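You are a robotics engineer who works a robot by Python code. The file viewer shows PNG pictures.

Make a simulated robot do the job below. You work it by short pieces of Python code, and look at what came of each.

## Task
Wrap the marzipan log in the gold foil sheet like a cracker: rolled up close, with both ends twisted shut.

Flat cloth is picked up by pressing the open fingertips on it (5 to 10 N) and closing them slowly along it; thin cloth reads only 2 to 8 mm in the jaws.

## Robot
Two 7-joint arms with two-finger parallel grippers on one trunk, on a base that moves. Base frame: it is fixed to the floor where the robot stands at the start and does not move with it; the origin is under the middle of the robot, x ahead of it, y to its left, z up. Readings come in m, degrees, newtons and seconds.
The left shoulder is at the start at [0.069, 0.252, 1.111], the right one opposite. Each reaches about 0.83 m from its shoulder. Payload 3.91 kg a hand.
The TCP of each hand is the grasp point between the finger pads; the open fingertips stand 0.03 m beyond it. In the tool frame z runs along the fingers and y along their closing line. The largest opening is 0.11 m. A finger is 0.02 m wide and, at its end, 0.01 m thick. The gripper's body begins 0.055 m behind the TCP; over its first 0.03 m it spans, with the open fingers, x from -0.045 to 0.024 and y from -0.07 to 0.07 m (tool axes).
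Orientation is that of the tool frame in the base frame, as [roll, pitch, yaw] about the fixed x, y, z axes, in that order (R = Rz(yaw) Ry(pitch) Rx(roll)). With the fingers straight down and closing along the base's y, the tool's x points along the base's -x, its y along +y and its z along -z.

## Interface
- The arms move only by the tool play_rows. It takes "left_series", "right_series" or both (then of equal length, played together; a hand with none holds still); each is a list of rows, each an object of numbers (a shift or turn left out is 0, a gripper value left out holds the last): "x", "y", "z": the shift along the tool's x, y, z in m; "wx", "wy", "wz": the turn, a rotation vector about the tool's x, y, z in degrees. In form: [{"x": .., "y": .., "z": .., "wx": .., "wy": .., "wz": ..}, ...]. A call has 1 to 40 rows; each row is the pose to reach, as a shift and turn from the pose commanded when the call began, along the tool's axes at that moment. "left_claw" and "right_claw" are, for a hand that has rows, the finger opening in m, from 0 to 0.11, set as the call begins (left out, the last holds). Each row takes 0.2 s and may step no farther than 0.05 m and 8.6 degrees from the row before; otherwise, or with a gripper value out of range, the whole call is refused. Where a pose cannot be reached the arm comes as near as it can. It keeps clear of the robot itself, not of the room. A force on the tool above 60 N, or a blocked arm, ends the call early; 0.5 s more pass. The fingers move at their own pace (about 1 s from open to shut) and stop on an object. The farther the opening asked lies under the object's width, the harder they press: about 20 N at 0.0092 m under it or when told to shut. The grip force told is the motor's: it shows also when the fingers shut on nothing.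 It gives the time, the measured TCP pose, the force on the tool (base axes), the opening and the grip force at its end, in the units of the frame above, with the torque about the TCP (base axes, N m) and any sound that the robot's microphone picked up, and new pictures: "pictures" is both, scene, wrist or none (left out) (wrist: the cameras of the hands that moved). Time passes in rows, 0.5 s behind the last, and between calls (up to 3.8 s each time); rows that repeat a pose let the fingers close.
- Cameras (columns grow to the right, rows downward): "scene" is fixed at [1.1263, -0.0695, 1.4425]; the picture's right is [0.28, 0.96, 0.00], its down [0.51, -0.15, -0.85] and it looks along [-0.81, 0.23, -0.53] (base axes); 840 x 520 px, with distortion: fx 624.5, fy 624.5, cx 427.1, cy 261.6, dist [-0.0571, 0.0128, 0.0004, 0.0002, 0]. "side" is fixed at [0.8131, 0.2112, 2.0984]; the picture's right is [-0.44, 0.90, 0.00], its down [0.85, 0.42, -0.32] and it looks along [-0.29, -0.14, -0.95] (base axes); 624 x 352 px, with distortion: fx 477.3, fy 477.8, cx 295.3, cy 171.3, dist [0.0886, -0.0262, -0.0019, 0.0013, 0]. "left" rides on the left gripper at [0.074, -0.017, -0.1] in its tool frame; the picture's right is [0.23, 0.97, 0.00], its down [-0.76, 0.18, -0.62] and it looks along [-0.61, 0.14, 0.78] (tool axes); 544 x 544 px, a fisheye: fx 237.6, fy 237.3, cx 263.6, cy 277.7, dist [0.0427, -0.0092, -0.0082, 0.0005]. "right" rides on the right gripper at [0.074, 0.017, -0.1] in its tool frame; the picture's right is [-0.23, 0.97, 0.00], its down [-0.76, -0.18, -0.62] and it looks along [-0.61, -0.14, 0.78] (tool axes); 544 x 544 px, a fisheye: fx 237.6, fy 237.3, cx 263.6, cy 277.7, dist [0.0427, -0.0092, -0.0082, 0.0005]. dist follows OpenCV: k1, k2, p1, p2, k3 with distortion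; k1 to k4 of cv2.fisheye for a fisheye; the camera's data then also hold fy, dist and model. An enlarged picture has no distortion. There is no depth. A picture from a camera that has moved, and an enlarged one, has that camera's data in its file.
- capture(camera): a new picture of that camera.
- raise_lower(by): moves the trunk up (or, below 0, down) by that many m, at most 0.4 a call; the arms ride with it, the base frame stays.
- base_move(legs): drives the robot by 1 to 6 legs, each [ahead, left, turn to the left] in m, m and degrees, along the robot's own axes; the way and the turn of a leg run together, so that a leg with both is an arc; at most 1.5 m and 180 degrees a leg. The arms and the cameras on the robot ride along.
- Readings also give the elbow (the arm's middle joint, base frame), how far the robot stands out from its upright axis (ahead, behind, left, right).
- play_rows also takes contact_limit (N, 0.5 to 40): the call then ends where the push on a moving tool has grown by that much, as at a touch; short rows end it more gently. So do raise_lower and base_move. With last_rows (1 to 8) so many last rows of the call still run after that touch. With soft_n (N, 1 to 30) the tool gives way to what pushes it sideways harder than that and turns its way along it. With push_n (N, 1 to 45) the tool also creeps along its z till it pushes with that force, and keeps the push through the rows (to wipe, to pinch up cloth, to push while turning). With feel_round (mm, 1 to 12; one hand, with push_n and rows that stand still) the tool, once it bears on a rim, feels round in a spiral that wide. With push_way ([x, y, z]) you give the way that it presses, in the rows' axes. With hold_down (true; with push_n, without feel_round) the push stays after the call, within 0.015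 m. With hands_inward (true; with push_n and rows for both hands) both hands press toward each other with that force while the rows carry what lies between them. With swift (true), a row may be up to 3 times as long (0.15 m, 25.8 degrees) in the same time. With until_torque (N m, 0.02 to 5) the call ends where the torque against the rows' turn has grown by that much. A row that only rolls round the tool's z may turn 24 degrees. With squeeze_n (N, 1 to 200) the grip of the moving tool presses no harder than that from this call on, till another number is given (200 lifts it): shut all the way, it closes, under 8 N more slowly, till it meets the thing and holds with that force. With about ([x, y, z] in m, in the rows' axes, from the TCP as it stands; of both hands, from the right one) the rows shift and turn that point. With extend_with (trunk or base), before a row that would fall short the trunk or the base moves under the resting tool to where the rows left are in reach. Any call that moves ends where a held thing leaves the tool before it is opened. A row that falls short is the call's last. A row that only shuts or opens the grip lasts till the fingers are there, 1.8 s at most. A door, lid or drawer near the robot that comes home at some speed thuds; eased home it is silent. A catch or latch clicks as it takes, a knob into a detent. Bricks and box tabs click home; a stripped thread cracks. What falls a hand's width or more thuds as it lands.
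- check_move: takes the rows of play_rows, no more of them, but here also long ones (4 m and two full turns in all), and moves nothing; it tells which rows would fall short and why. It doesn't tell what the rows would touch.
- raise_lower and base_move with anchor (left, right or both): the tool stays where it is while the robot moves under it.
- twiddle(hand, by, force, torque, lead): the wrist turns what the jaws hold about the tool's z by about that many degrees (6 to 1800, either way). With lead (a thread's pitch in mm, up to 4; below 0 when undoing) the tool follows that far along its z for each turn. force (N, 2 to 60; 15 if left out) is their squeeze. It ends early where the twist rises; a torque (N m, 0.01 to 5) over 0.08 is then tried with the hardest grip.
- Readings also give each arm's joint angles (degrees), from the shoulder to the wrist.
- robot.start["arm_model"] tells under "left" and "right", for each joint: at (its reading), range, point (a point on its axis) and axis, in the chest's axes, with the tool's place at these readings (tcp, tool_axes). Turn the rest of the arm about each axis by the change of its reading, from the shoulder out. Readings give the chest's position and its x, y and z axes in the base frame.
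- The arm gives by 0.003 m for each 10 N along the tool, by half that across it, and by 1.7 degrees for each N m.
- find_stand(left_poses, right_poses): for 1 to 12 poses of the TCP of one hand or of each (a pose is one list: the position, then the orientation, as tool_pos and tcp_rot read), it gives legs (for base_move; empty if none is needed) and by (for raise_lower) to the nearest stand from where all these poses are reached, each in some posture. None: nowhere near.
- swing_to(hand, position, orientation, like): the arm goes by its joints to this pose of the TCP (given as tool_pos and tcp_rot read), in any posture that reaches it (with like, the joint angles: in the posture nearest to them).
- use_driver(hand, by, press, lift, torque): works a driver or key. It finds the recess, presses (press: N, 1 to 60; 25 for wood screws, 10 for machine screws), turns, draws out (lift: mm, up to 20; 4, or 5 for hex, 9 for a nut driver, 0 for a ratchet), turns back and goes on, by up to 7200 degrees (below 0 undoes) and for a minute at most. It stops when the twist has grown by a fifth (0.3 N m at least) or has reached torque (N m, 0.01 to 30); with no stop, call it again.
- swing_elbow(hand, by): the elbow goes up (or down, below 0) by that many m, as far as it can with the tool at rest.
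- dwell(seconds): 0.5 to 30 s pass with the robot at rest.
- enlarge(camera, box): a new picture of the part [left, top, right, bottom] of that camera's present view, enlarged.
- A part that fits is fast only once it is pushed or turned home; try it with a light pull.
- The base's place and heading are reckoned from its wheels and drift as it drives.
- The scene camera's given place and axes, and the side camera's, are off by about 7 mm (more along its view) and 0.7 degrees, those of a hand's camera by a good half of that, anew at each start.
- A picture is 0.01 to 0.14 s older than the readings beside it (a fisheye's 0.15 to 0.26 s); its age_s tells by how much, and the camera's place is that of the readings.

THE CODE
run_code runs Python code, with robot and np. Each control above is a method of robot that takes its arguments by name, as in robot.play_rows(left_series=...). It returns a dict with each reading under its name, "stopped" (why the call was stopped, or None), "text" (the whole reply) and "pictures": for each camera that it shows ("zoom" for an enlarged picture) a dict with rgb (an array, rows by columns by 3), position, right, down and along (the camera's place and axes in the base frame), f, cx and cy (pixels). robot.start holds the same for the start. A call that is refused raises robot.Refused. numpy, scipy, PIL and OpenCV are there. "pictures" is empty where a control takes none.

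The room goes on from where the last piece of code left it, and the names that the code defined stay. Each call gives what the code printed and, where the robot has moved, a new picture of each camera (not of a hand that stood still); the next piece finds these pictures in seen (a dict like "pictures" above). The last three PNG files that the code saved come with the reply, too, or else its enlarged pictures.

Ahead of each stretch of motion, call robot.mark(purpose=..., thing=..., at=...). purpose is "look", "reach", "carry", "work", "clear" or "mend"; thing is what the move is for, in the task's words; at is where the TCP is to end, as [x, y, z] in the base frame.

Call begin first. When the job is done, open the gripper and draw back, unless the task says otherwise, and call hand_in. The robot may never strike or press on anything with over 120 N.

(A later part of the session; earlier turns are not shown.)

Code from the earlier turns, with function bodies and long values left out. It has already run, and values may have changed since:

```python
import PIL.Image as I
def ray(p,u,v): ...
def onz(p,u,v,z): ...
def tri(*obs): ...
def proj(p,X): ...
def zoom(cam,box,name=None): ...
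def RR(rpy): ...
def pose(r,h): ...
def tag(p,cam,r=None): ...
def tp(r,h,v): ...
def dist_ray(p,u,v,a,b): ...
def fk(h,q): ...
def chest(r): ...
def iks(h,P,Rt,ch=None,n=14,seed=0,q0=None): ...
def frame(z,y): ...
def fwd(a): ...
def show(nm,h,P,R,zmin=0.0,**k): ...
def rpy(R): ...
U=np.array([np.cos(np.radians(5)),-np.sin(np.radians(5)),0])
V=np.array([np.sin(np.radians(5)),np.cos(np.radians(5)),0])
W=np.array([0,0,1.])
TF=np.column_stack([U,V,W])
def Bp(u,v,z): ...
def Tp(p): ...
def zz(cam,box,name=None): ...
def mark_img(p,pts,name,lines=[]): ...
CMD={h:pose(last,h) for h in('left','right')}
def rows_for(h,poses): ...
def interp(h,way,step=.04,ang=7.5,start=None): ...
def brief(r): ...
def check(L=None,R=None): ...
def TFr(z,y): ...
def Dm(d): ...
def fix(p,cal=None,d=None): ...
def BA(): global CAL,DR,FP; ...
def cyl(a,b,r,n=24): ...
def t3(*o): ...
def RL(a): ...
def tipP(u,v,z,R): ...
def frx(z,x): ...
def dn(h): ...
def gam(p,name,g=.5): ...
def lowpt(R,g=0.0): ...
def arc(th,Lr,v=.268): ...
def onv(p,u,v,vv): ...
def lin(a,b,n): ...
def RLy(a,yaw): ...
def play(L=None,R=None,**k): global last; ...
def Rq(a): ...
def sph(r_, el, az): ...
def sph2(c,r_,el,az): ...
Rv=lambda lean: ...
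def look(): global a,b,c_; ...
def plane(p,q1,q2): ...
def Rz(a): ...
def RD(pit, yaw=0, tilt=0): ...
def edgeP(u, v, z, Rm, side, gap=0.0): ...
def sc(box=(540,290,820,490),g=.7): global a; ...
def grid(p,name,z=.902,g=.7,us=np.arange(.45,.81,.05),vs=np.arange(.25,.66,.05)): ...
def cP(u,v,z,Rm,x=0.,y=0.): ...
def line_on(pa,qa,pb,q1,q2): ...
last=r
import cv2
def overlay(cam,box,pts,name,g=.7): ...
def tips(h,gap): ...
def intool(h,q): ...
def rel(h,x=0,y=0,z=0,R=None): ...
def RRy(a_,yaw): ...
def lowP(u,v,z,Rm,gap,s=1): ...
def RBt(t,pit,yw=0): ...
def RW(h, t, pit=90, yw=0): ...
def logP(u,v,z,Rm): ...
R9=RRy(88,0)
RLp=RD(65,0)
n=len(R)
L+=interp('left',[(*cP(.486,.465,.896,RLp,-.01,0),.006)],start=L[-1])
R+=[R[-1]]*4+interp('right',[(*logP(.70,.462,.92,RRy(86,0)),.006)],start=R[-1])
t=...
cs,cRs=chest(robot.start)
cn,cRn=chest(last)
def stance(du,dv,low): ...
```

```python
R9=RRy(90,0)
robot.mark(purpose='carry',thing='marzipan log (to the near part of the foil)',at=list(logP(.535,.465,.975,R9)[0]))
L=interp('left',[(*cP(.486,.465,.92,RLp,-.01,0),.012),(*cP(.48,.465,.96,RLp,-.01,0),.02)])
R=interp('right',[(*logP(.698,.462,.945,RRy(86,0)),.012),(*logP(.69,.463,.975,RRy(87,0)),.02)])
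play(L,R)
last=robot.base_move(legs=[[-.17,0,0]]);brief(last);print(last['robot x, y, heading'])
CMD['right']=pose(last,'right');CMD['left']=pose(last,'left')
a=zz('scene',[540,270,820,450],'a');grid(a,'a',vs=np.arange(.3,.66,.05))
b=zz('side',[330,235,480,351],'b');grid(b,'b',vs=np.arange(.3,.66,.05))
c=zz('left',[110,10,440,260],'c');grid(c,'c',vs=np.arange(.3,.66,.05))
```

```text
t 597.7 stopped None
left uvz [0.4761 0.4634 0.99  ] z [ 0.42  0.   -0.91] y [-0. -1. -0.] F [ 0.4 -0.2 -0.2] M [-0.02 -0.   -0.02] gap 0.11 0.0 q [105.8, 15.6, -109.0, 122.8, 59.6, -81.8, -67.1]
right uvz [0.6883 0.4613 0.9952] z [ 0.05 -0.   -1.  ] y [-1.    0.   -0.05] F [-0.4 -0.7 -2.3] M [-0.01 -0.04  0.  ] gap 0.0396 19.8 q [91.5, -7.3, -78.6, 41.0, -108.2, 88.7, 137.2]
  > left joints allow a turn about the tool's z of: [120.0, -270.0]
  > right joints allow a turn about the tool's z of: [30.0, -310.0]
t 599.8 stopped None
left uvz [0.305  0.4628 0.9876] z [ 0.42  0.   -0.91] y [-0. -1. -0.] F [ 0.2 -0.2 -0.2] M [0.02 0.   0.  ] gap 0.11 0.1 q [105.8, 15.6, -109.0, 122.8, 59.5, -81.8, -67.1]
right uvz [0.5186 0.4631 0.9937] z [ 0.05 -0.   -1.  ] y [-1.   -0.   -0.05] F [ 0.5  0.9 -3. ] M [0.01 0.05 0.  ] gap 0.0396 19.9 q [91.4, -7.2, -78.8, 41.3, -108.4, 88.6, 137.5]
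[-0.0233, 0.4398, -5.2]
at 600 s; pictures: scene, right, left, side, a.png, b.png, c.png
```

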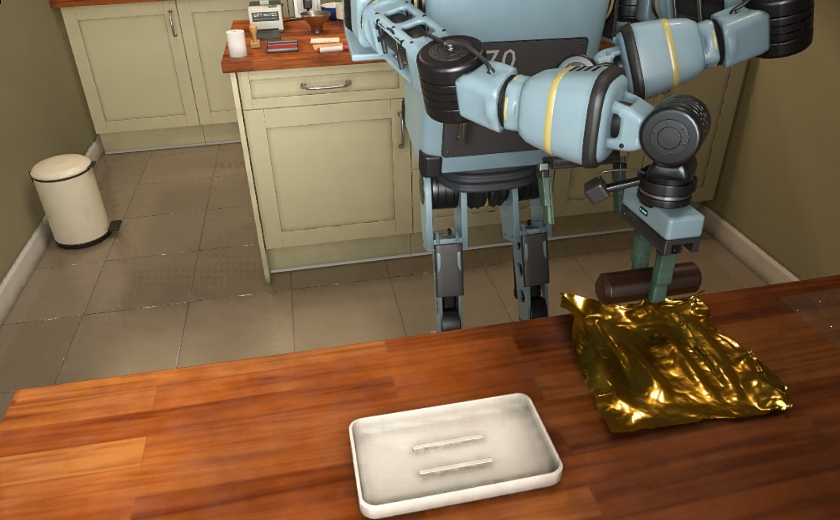

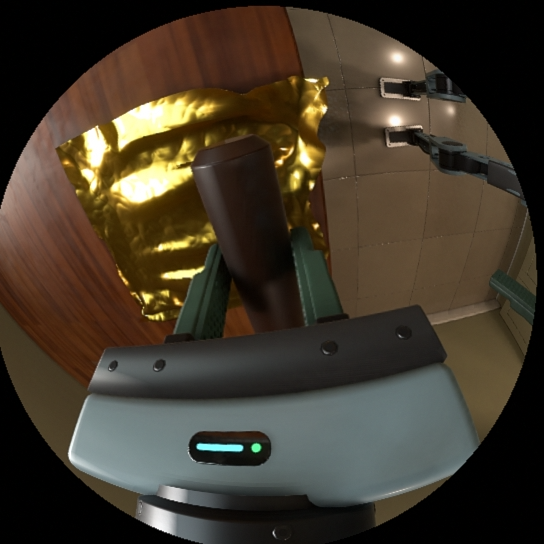

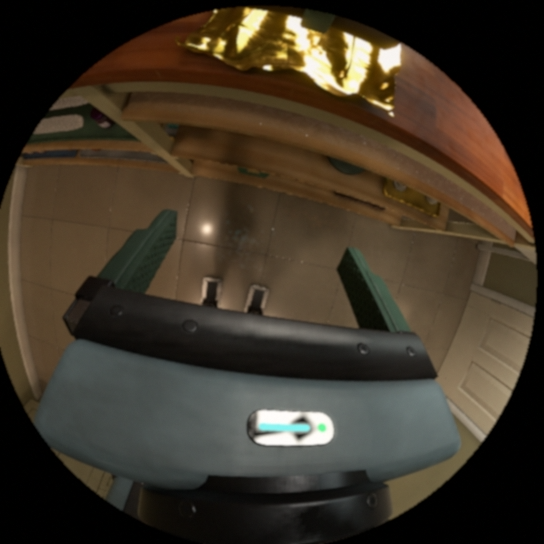

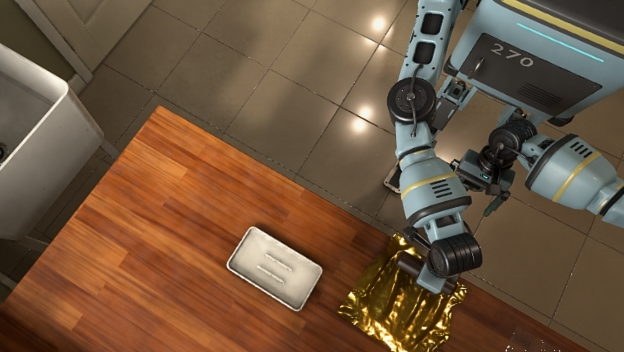

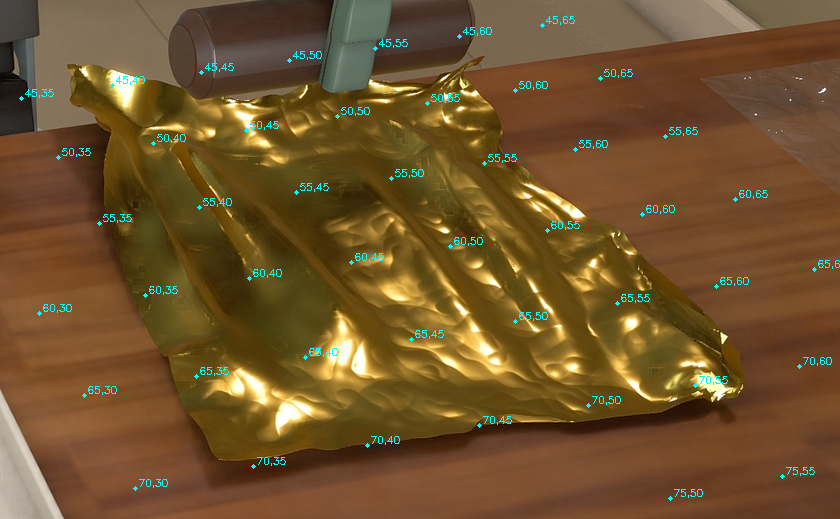

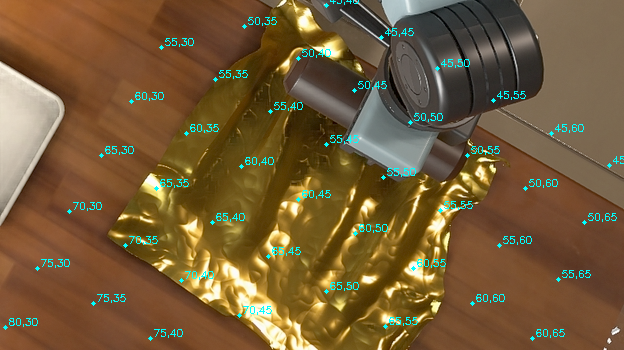

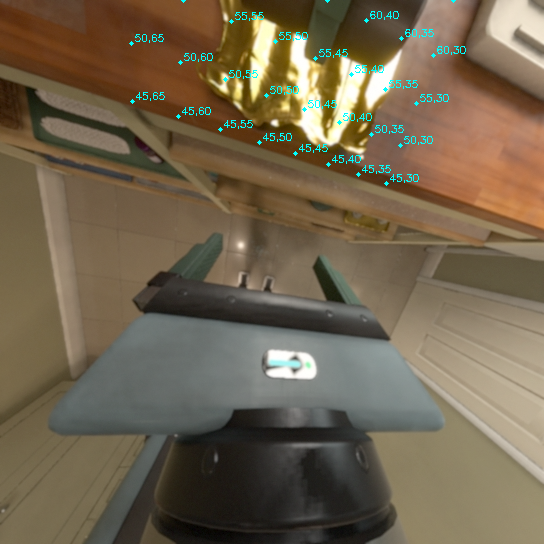

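```python
a=zz('scene',[670,285,800,420],'a');grid(a,'a',us=np.arange(.48,.72,.04),vs=np.array([.53,.55,.57]),g=.6)
b=zz('side',[330,225,480,351],'b');grid(b,'b',us=np.arange(.48,.72,.04),vs=np.array([.34,.36,.38,.53,.55,.57]))
c=zz('right',[40,50,350,200],'c');grid(c,'c',us=np.arange(.48,.72,.04),vs=np.array([.34,.36,.38]))
print(Tp(tp(last,'right',[0,0,.019])))
```

```text
[0.5195 0.463  0.9747]
at 600 s; pictures: a.png, b.png, c.png
```

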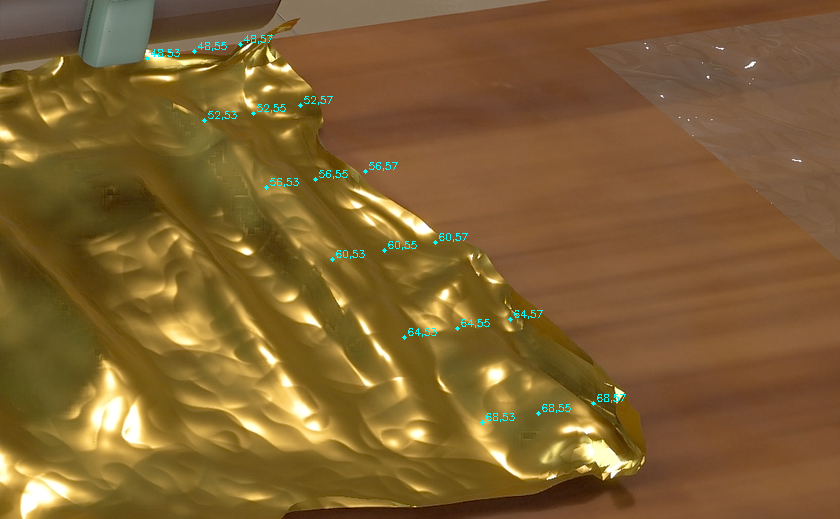

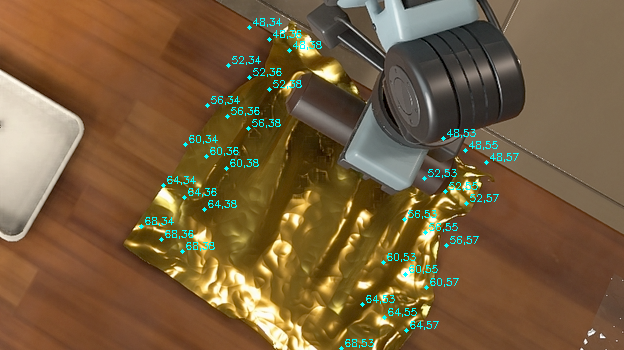

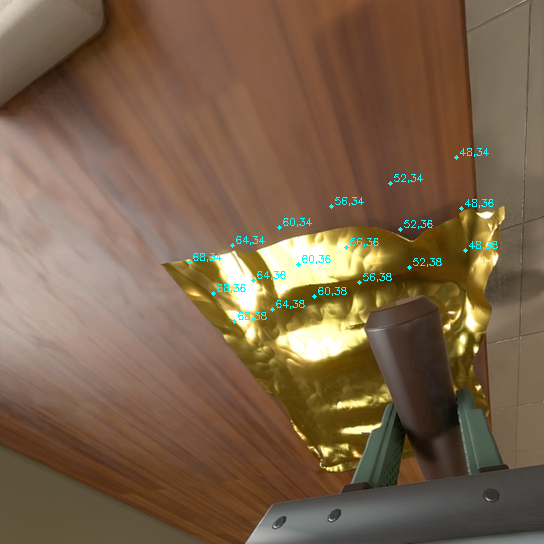

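```python
Rp=RD(90,-9);RWl=RW('left',25,90,0)
robot.mark(purpose='reach',thing='gold foil sheet (side edges of its near half)',at=list(cP(.535,.556,.895,RWl,.01,0)[0]))
R=interp('right',[(*logP(.535,.39,.97,RD(90,-30)),.015),(*logP(.538,.369,.95,Rp),.012),(*logP(.538,.369,.919,Rp),.008)])
L=interp('left',[(*tipP(.43,.56,.97,RD(75,45)),.025),(*cP(.535,.565,.945,RWl,.01,0),.02),(*cP(.535,.557,.895,RWl,.01,0),.012)])
n=max(len(L),len(R));print(len(L),len(R))
t=robot.check_move(left_series=rows_for('left',L+[L[-1]]*(n-len(L))),right_series=rows_for('right',R+[R[-1]]*(n-len(R))))['text'];print(t[:500])
```

```text
20 16
every row is in reach
at 600 s; pictures: scene, side
```

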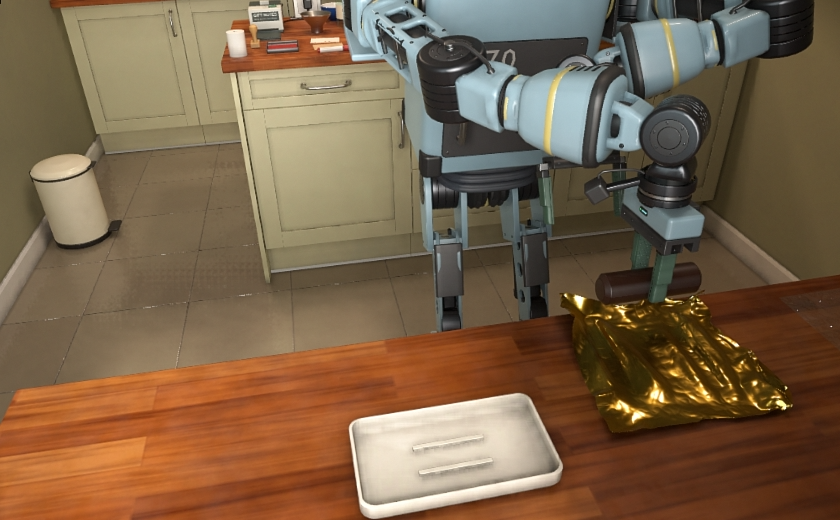

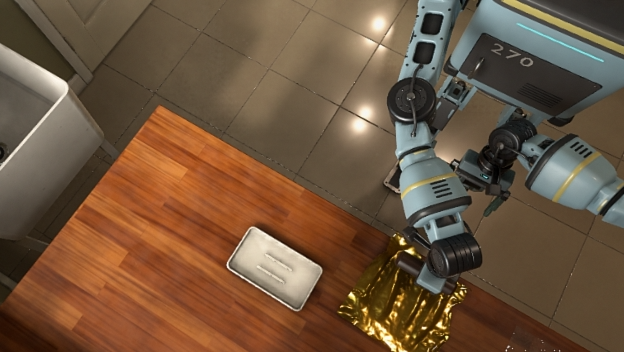

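```python
L+=interp('left',[(*cP(.535,.588,.895,RWl,.01,0),.006)],start=L[-1])
play(L,R,left_claw=.07)
a=zz('scene',[540,270,820,450],'a');grid(a,'a',vs=np.arange(.3,.66,.05))
b=zz('side',[330,225,480,351],'b');grid(b,'b',vs=np.arange(.3,.66,.05))
```

```text
t 605.3 stopped None
left uvz [0.5344 0.5893 0.9318] z [ 0.   -0.43 -0.9 ] y [ 1. -0.  0.] F [ 0.7 -3.7  4.6] M [-0.1   0.11  0.06] gap 0.07 0.0 q [85.6, 24.7, -84.1, 55.2, 101.8, -68.8, -65.6]
right uvz [0.5368 0.3682 0.9411] z [-0.    0.01 -1.  ] y [-0.15 -0.99 -0.01] F [-0.6  2.3  3.5] M [ 0.02 -0.01 -0.02] gap 0.0396 20.1 q [88.3, 2.9, -83.1, 42.1, -103.3, 83.8, 47.9]
  > left joints allow a turn about the tool's z of: [100.0, -240.0]
  > right joints allow a turn about the tool's z of: [120.0, -220.0]
at 605 s; pictures: scene, right, left, side, a.png, b.png
```

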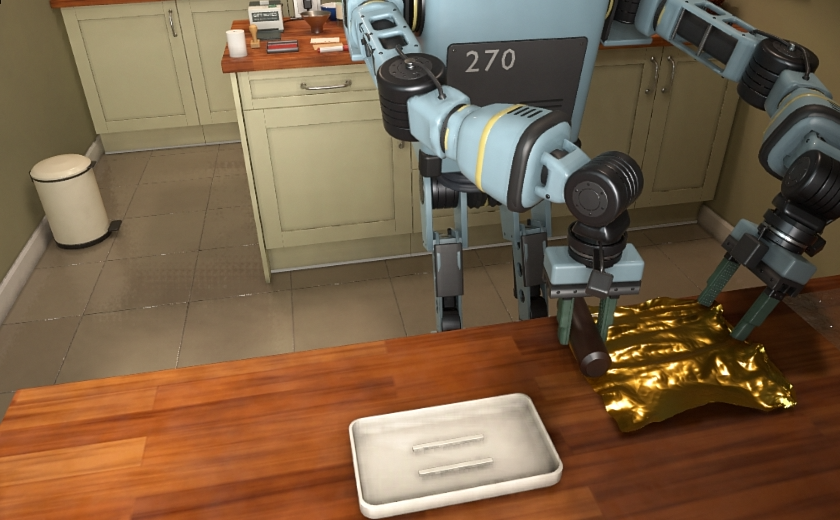

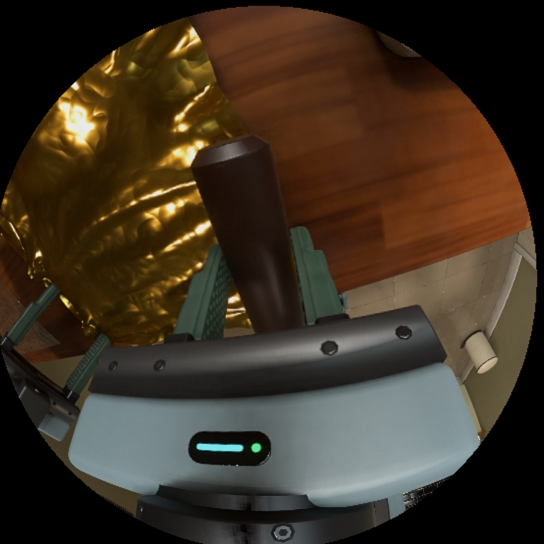

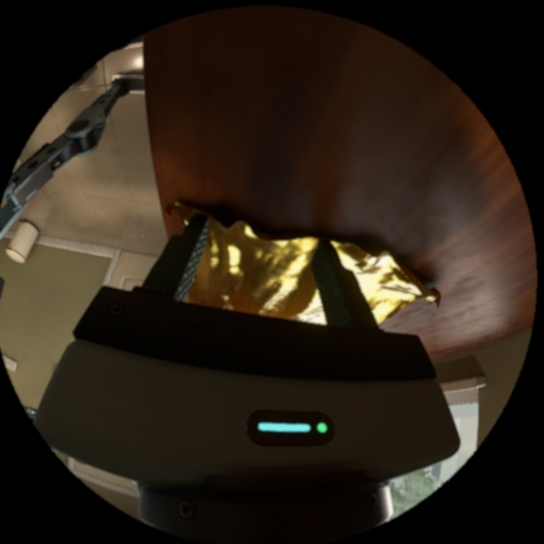

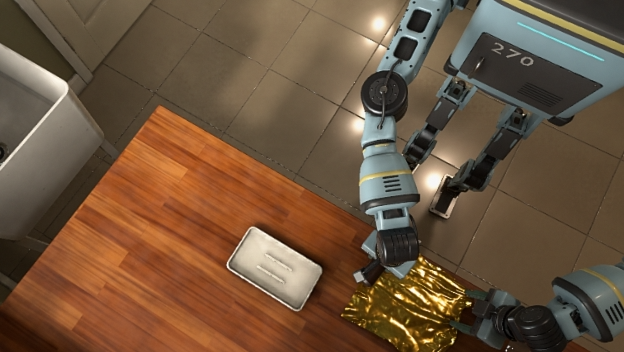

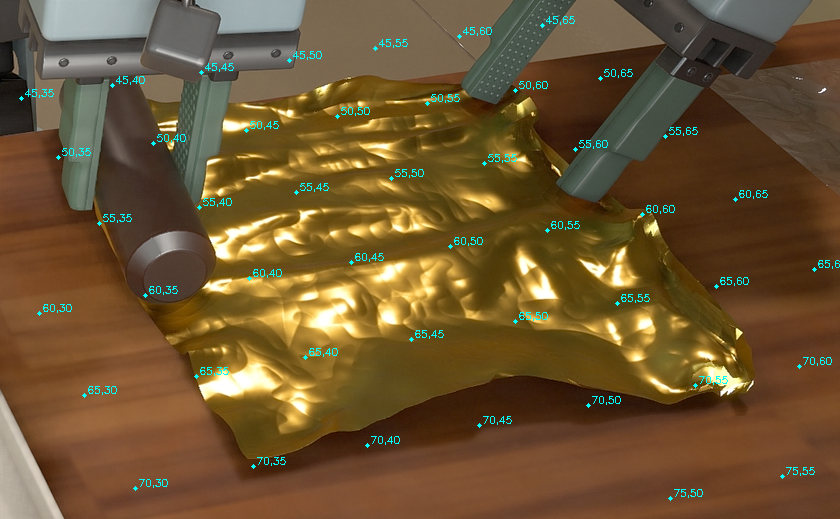

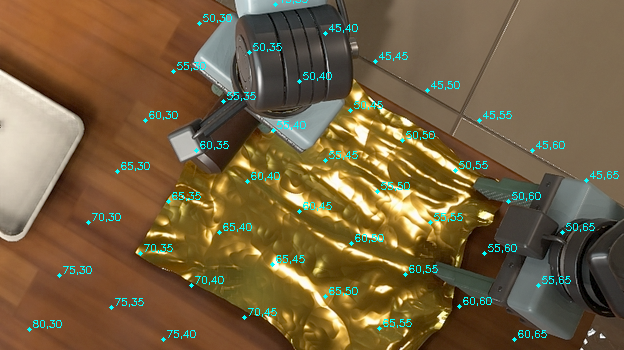

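```python
R9=RRy(85,-2);RS=RD(20,0)
robot.mark(purpose='carry',thing='marzipan log (onto the foil near its near edge)',at=list(logP(.541,.468,.919,R9)[0]))
R=interp('right',[(*logP(.538,.37,.955,Rp),.015),(*logP(.535,.43,.965,RD(88,-70)),.02),(*logP(.54,.468,.95,R9),.015),(*logP(.541,.468,.919,R9),.008)])
L=interp('left',[(*cP(.535,.587,.94,RWl,.01,0),.018),(*tipP(.45,.58,.97,RD(65,45)),.03),(*tipP(.40,.53,.94,RD(40,10)),.025),(*tipP(.415,.47,.885,RS),.02)],ang=8)
n=max(len(L),len(R));print(len(L),len(R))
t=robot.check_move(left_series=rows_for('left',L+[L[-1]]*(n-len(L))),right_series=rows_for('right',R+[R[-1]]*(n-len(R))))['text'];print(t[:700])
```

```text
23 20
every row is in reach
at 605 s; pictures: scene, side
```

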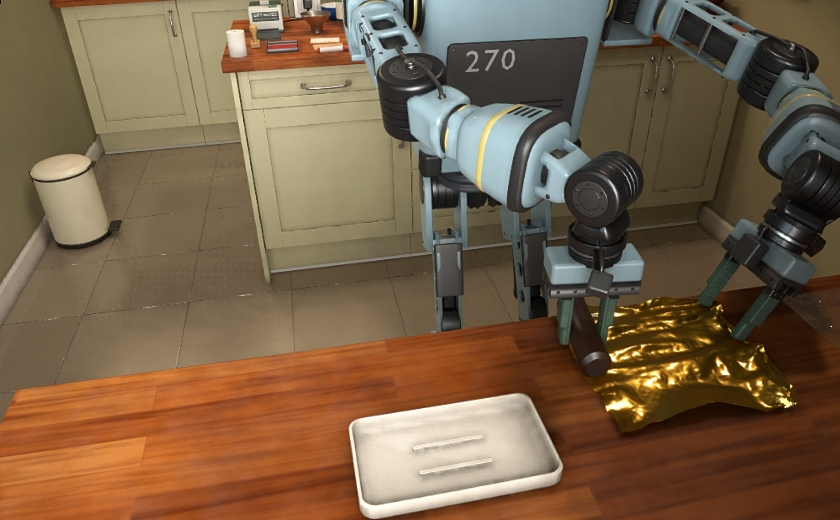

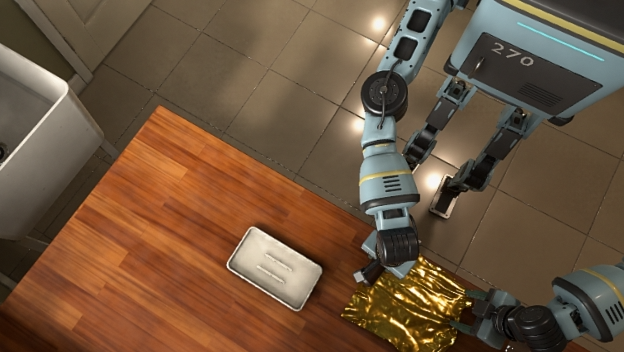

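```python
R+=interp('right',[(*logP(.513,.468,.9185,R9),.006)],start=R[-1])
play(L,R,left_claw=.09)
a=zz('scene',[540,260,820,450],'a');grid(a,'a',us=np.arange(.45,.76,.05),vs=np.arange(.3,.66,.05))
b=zz('side',[330,215,490,351],'b');grid(b,'b',us=np.arange(.45,.76,.05),vs=np.arange(.3,.66,.05))
c=zz('left',[90,60,480,300],'c');gam(c,'c',.6)
```

```text
t 610.7 stopped None
left uvz [0.3852 0.4698 0.8987] z [ 0.94 -0.   -0.34] y [-0. -1.  0.] F [0.7 0.3 0.5] M [-0.01 -0.01  0.02] gap 0.09 0.0 q [89.8, 6.0, -131.9, 105.6, 1.7, -95.8, -48.0]
right uvz [0.5109 0.4665 0.9406] z [ 0.1  0.  -1. ] y [-0.99  0.03 -0.1 ] F [1.9 0.7 5.2] M [-0.03 -0.02  0.03] gap 0.0396 20.0 q [87.0, -6.6, -83.2, 43.4, -110.3, 81.6, 141.9]
  > left joints allow a turn about the tool's z of: [140.0, -290.0]
  > right joints allow a turn about the tool's z of: [30.0, -310.0]
at 611 s; pictures: scene, right, left, side, a.png, b.png, c.png
```

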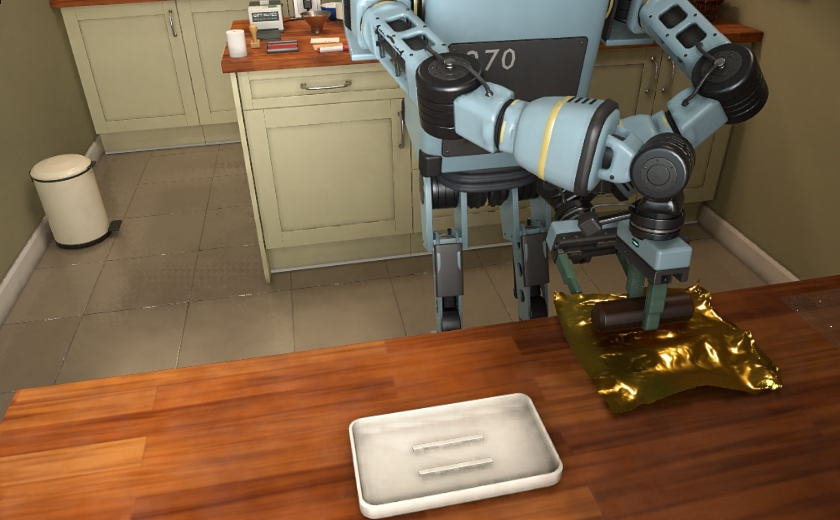

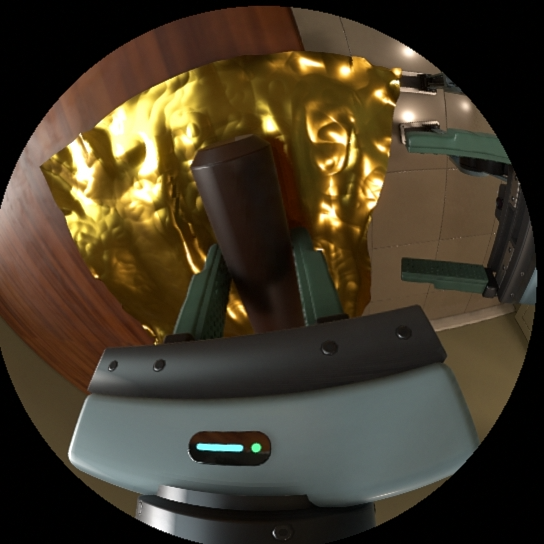

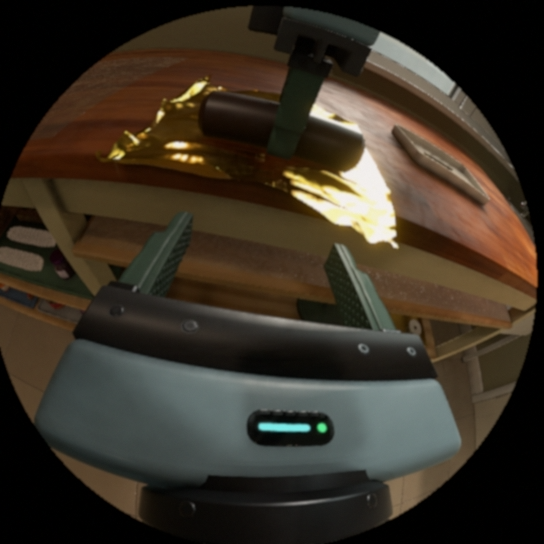

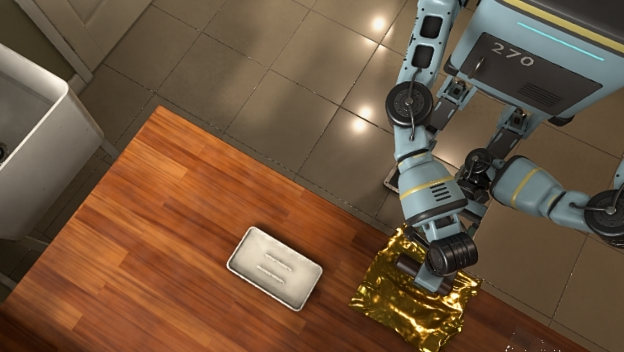

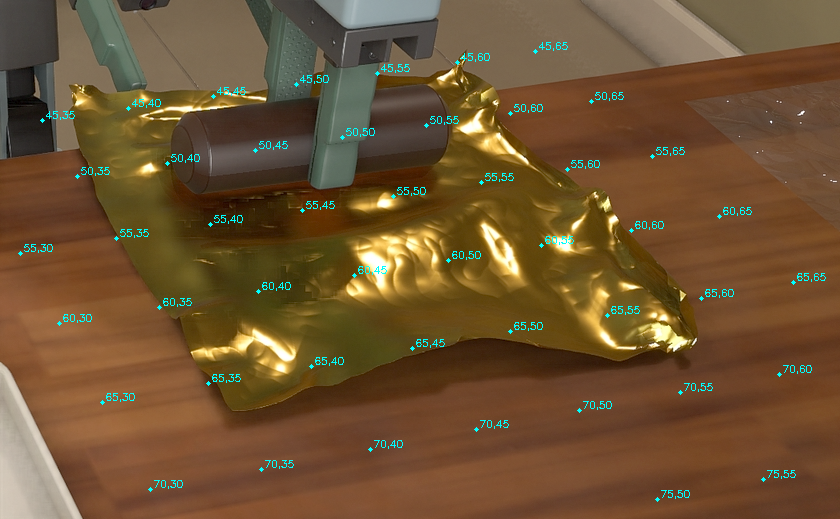

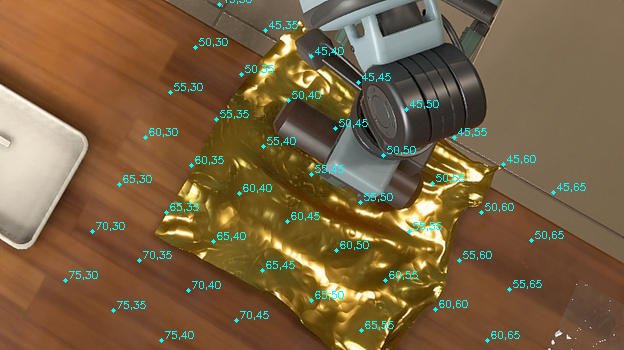

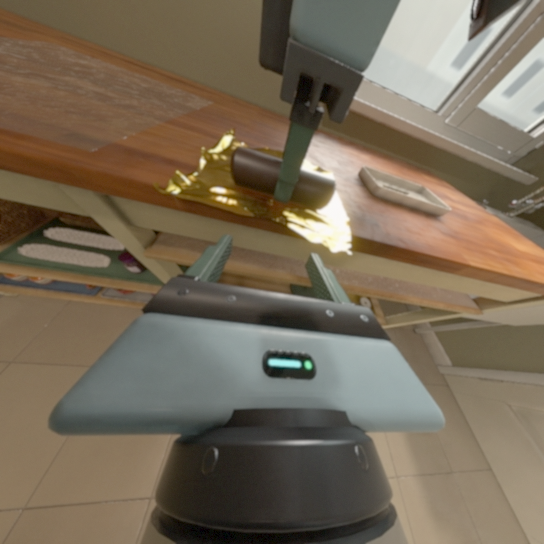

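```python
a=zz('scene',[545,270,725,350],'a');
b=zz('left',[95,70,300,220],'b');c=zz('right',[180,40,440,330],'c')
def marks(p,name,pts,g=.6):
    im=(255*(p['rgb']/255.)**g).astype(np.uint8).copy();P=fix(p)
    for lab,X in pts:
        x,y=np.array(proj(P,X)).ravel()
        if 0<=x<im.shape[1] and 0<=y<im.shape[0]:
            cv2.circle(im,(int(x),int(y)),2,(0,255,255),-1)
            if lab: cv2.putText(im,lab,(int(x)+3,int(y)-2),0,.35,(0,255,255),1)
    I.fromarray(im).save(name+'.png')
def logpts(c,ax=None,r=.021,hl=.064):
    ax=V if ax is None else ax; e1=np.cross(ax,W);e1/=np.linalg.norm(e1);e2=np.cross(e1,ax)
    return [('',c+s*hl*ax+r*(np.cos(t)*e1+np.sin(t)*e2)) for s in(-1,1) for t in np.arange(0,6.28,.35)]
lc=tp(last,'right',[0,0,.019]);lax=-pose(last,'right')[1][:,0];print(Tp(lc),TF.T@lax)
pts=logpts(lc,lax)+[('',Bp(.475,v,.9)) for v in np.arange(.26,.7,.02)]+[('f',tp(last,'left',[x,y,.03])) for x in(-.01,.01) for y in(-.045,.045)]+[('%d'%round(v*100),Bp(.45,v,.905)) for v in(.37,.42,.47,.52,.57)]
marks(a,'a',pts);marks(b,'b',pts);marks(c,'c',pts)
```

```text
[0.5127 0.4665 0.9217] [0.0297 0.9996 0.0035]
at 611 s; pictures: a.png, b.png, c.png
```

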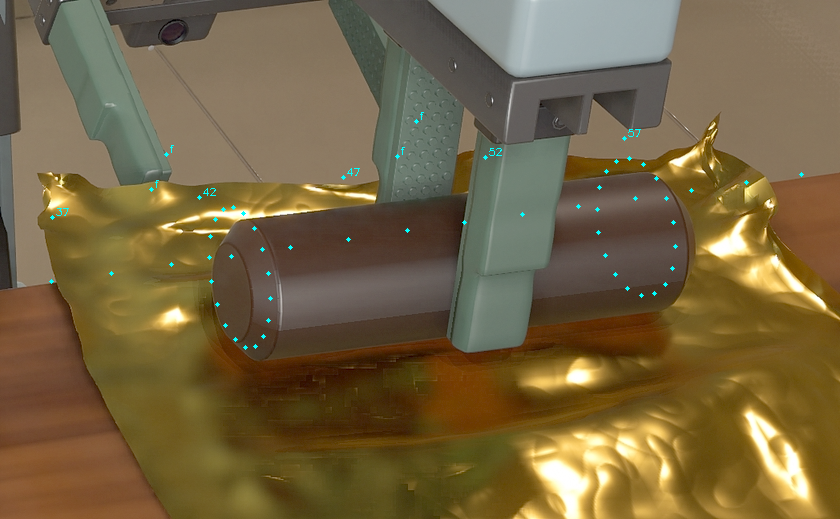

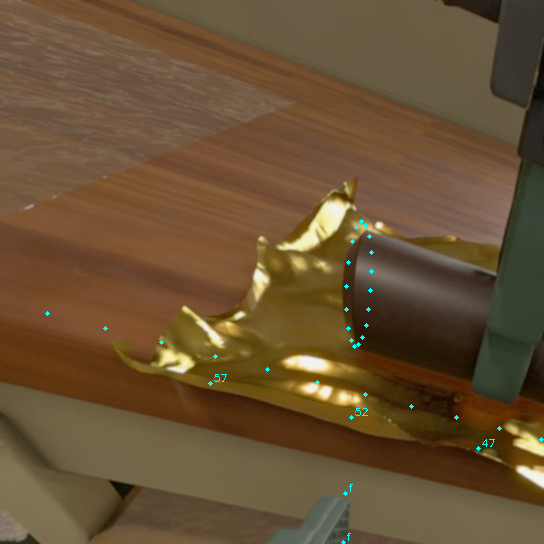

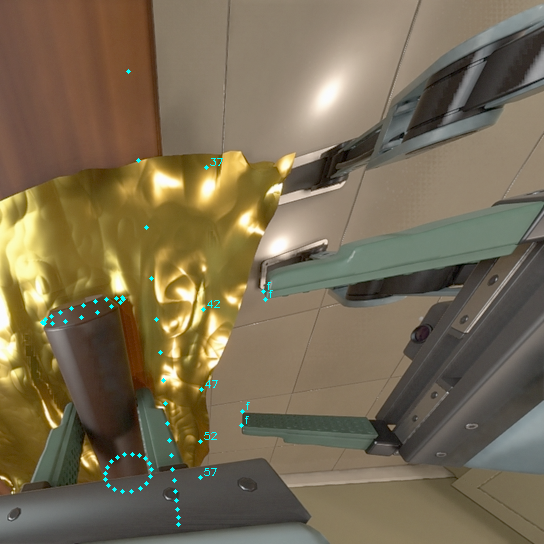

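```python
RS=RD(20,-2);vc=.468
topP=lambda u,z,Rm=None: cP(u,vc,z,RS if Rm is None else Rm,.01,0)
botP=lambda u,z,Rm=None: cP(u,vc,z,RS if Rm is None else Rm,-.01,0)
uc,zc=.5127,.922
robot.mark(purpose='work',thing='gold foil sheet (lift its near flap up the log)',at=list(topP(uc-.038,zc+.013)[0]))
L=interp('left',[(*topP(.43,.880),.012),(*topP(.456,.882),.01),(*topP(.457,.899),.007),(*topP(uc-.053,zc-.005),.007),(*topP(uc-.046,zc+.008),.007),(*topP(uc-.038,zc+.015),.006)])
t=robot.check_move(left_series=rows_for('left',L))['text'];print(t[:400])
if t.startswith('every'):
    play(L,None)
    a=zz('scene',[540,260,820,450],'a');gam(a,'a',.65)
    c=zz('right',[150,20,470,340],'c');gam(c,'c',.6)
```

```text
every row is in reach
t 614.1 stopped None
left uvz [0.4436 0.4696 0.9397] z [ 0.94 -0.02 -0.34] y [-0.03 -1.   -0.  ] F [ 0.   1.1 -0.2] M [ 0.   -0.04  0.  ] gap 0.09 0.1 q [92.3, 12.2, -123.1, 103.7, 1.1, -86.6, -58.5]
right uvz [0.5106 0.4667 0.9406] z [ 0.09  0.   -1.  ] y [-1.    0.03 -0.09] F [0.9 0.5 6.5] M [-0.04 -0.01 -0.02] gap 0.0396 19.8 q [87.2, -6.5, -83.1, 43.7, -110.2, 81.8, 142.0]
  > left joints allow a turn about the tool's z of: [140.0, -300.0]
at 614 s; pictures: scene, left, side, a.png, c.png
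```

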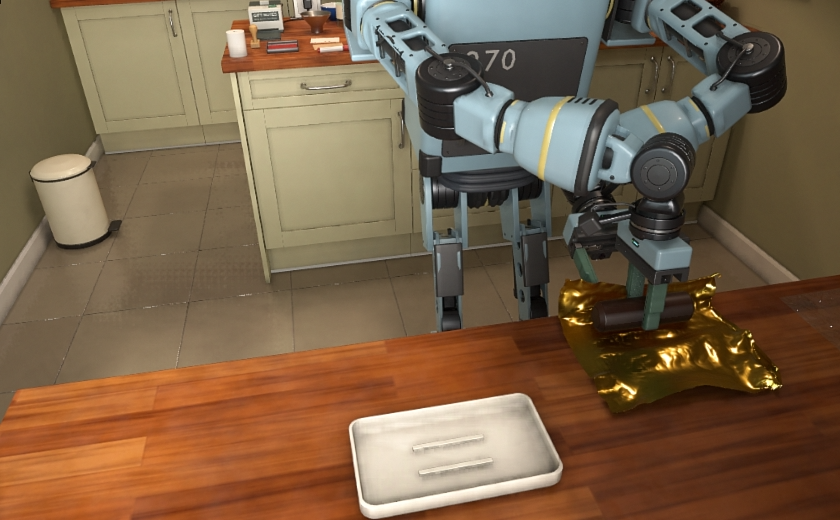

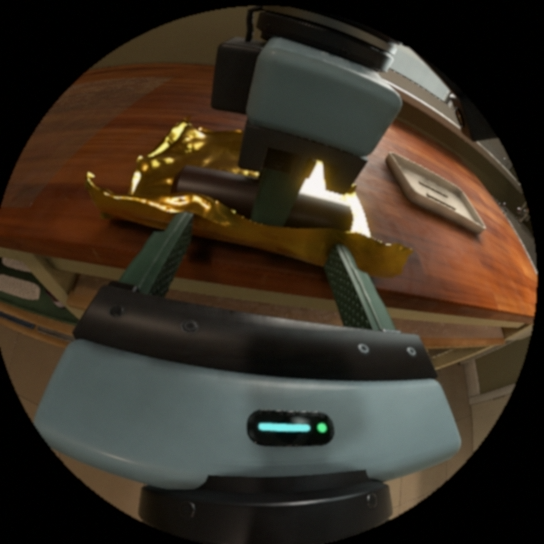

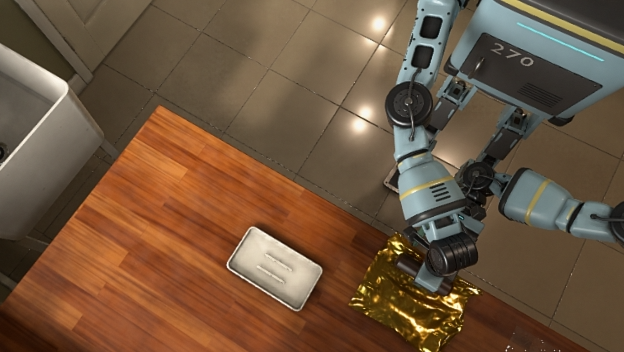

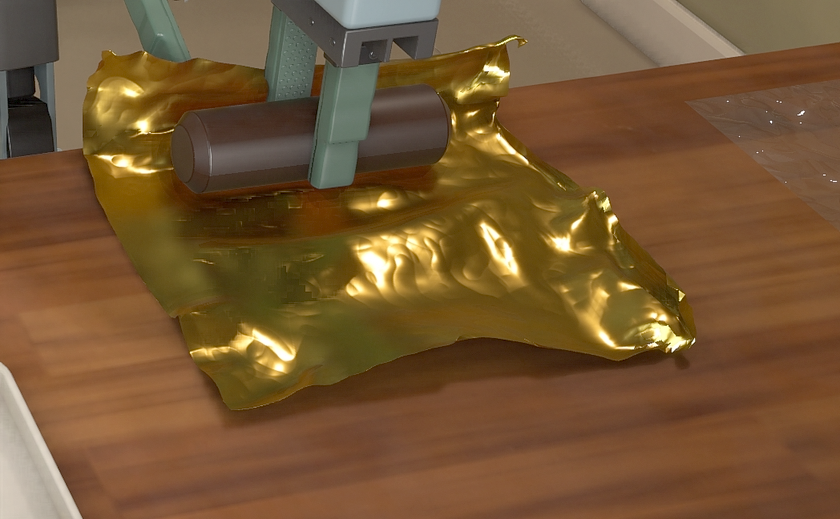

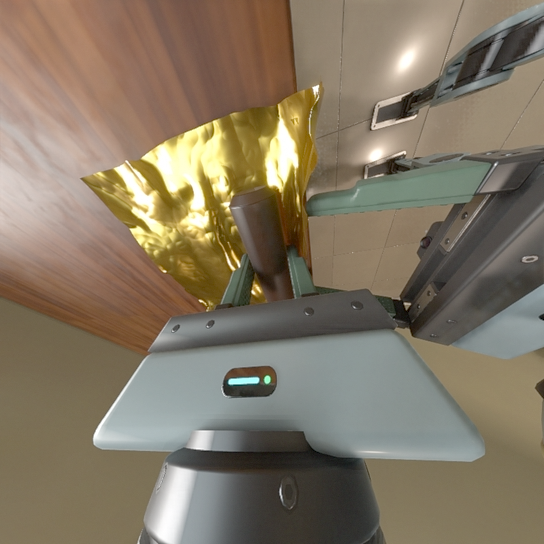

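```python
robot.mark(purpose='reach',thing='marzipan log (hold it down from the top)',at=list(tipP(uc+.008,.467,.9386,R9)[0]))
p0=CMD['right'][0]
R=[logP(.513,.468,.922,R9)]*2+interp('right',[(*tipP(uc+.002,.467,.951,R9),.012)],start=logP(.513,.468,.922,R9))
play(None,R,right_claw=.048)
print(Tp(onz(fix(tag(seen['scene'],'scene')),600,316,.922)))
a=zz('scene',[545,270,725,350],'a');marks(a,'a',logpts(Bp(uc+.004,.4665+.003,.922),lax))
```

```text
t 616.0 stopped None
left uvz [0.4435 0.4694 0.9394] z [ 0.94 -0.03 -0.34] y [-0.03 -1.   -0.  ] F [-0.3 -0.5 -0.5] M [-0.02 -0.    0.01] gap 0.09 0.0 q [92.2, 12.2, -123.1, 103.7, 1.1, -86.6, -58.5]
right uvz [0.5112 0.4661 0.9805] z [ 0.09  0.   -1.  ] y [-0.99  0.04 -0.09] F [0.6 0.6 0.7] M [-0.    0.01  0.  ] gap 0.047 0.0 q [90.5, -4.8, -81.7, 47.7, -108.7, 85.8, 144.2]
  > right joints allow a turn about the tool's z of: [30.0, -310.0]
[0.516  0.4046 0.922 ]
at 616 s; pictures: scene, right, side, a.png
```

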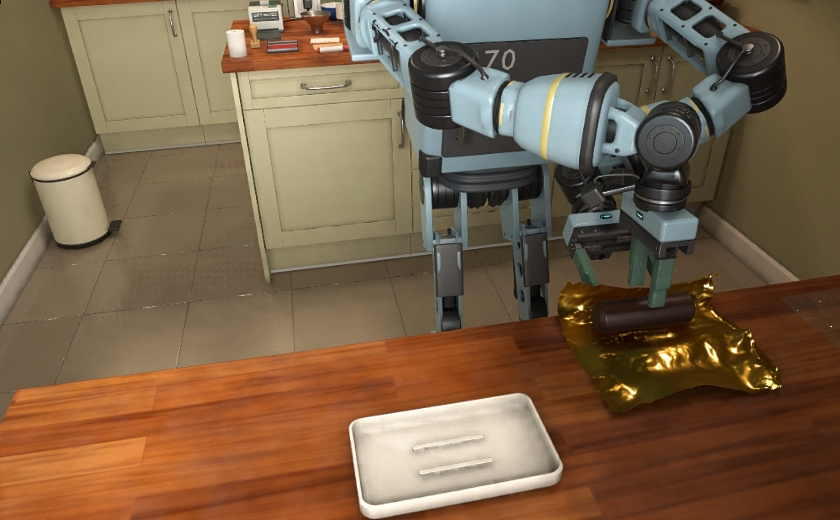

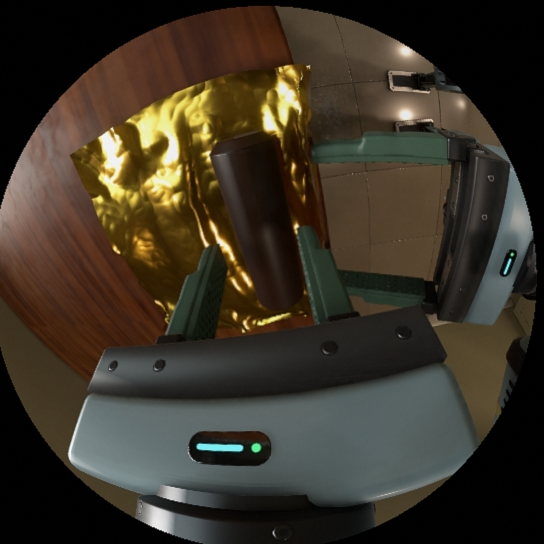

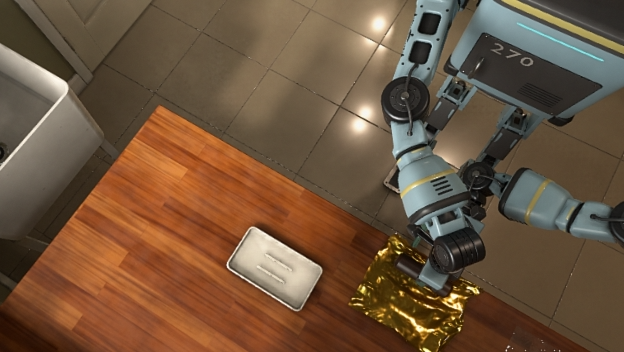

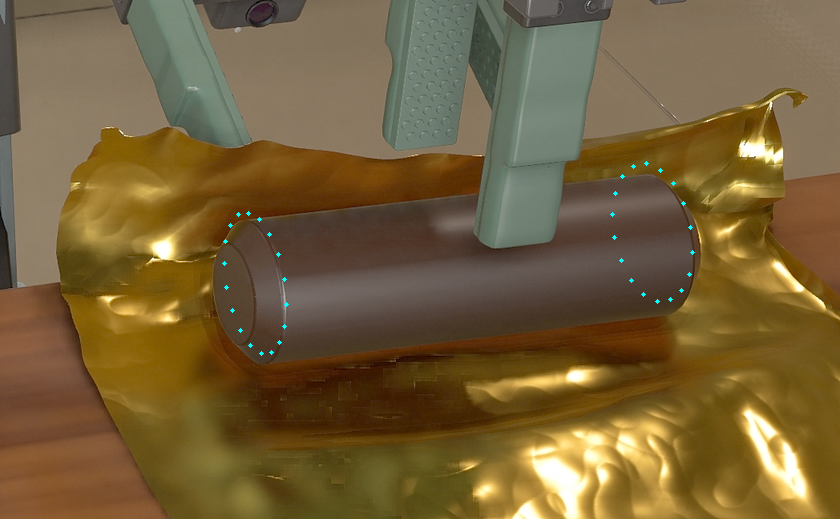

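```python
uc=.514
robot.mark(purpose='work',thing='gold foil sheet (wipe the flap round the log)',at=list(botP(uc-.0113,zc+.0195)[0]))
R=[CMD['right']]+interp('right',[(*tipP(uc+.009,.467,.95,R9),.005),(*tipP(uc+.009,.467,.938,R9),.005)])
w=[(*topP(uc-.027,zc+.0185),.006),(*topP(uc-.0195,zc+.019),.005)]+[(*botP(uc-.0228*np.sin(f),zc-.0228*np.cos(f)),.005) for f in np.radians([110,122,134,146])]
L=[CMD['left']]*5+interp('left',w)
n=max(len(L),len(R))
t=robot.check_move(left_series=rows_for('left',L),right_series=rows_for('right',R+[R[-1]]*(n-len(R))))['text'];print(t[:400])
if t.startswith('every'):
    play(L,R,right_claw=0)
    a=zz('scene',[540,260,760,400],'a');gam(a,'a',.65)
    c=zz('right',[190,50,370,330],'c');gam(c,'c',.6)
```

```text
every row is in reach
t 619.9 stopped None
left uvz [0.476  0.4694 0.9644] z [ 0.94 -0.03 -0.34] y [-0.03 -1.   -0.  ] F [-0.1  0.5  0. ] M [0.02 0.02 0.  ] gap 0.09 0.1 q [95.0, 12.9, -120.7, 100.4, 3.9, -81.4, -61.2]
right uvz [0.5185 0.4683 0.975 ] z [ 0.09 -0.   -1.  ] y [-0.99  0.04 -0.09] F [ 0.7  1.9 11.8] M [0.03 0.08 0.  ] gap 0.0002 11.4 q [90.4, -7.3, -81.8, 41.9, -108.8, 84.4, 141.1]
  > left joints allow a turn about the tool's z of: [140.0, -290.0]
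  > right joints allow a turn about the tool's z of: [30.0, -310.0]
at 621 s; pictures: scene, right, left, side, a.png, c.png
```

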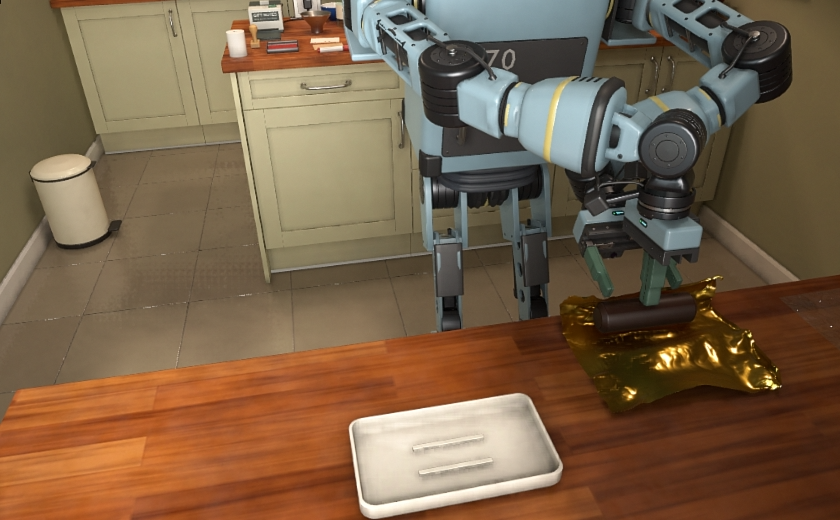

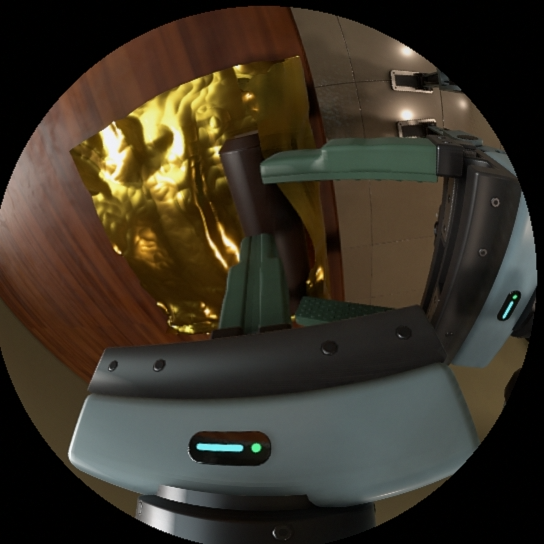

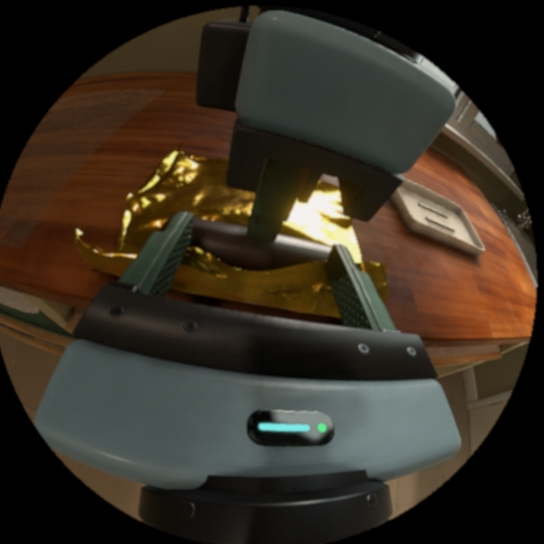

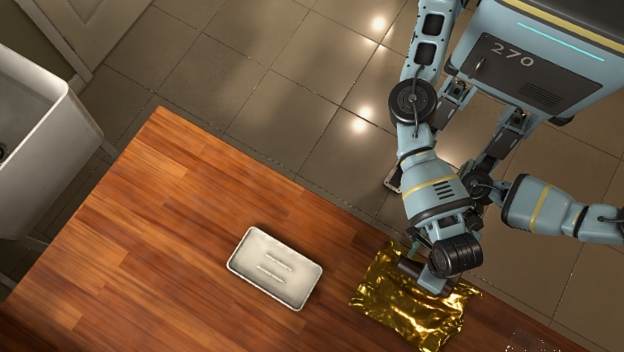

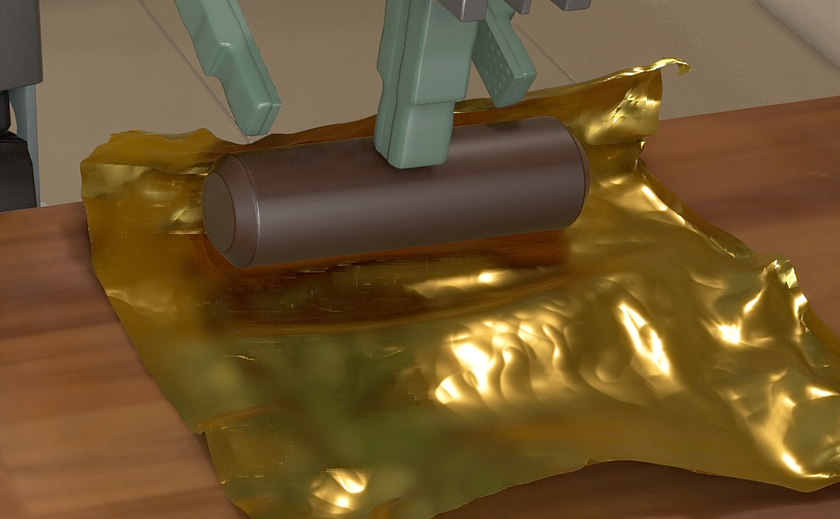

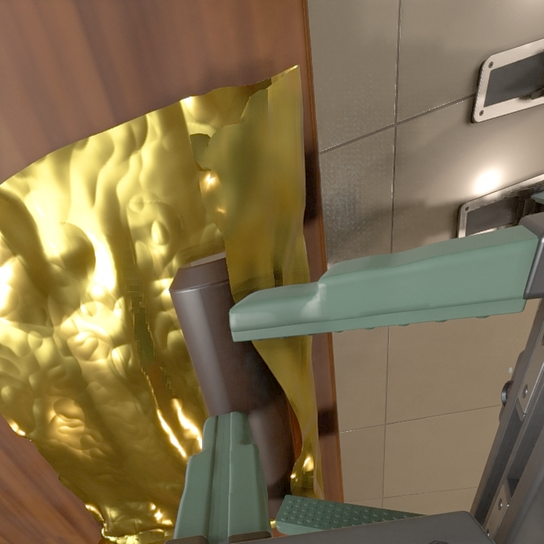

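```python
def circ(v,r=.021,uc_=None): return [('',Bp((uc_ or uc)-r*np.sin(f),v,zc-r*np.cos(f))) for f in np.radians(np.arange(60,200,15))]
b=zz('left',[60,190,410,340],'b');marks(b,'b',circ(.42)+circ(.47)+circ(.52),g=.5)
c=zz('right',[230,45,370,330],'c');marks(c,'c',circ(.41)+circ(.45)+[('%d'%round(u*100),Bp(u,v,.915)) for u in(.47,.48,.49) for v in(.37,.45)],g=.55)
a=zz('scene',[550,275,640,345],'a');gam(a,'a',.55)
```

```text
at 621 s; pictures: b.png, c.png, a.png
```

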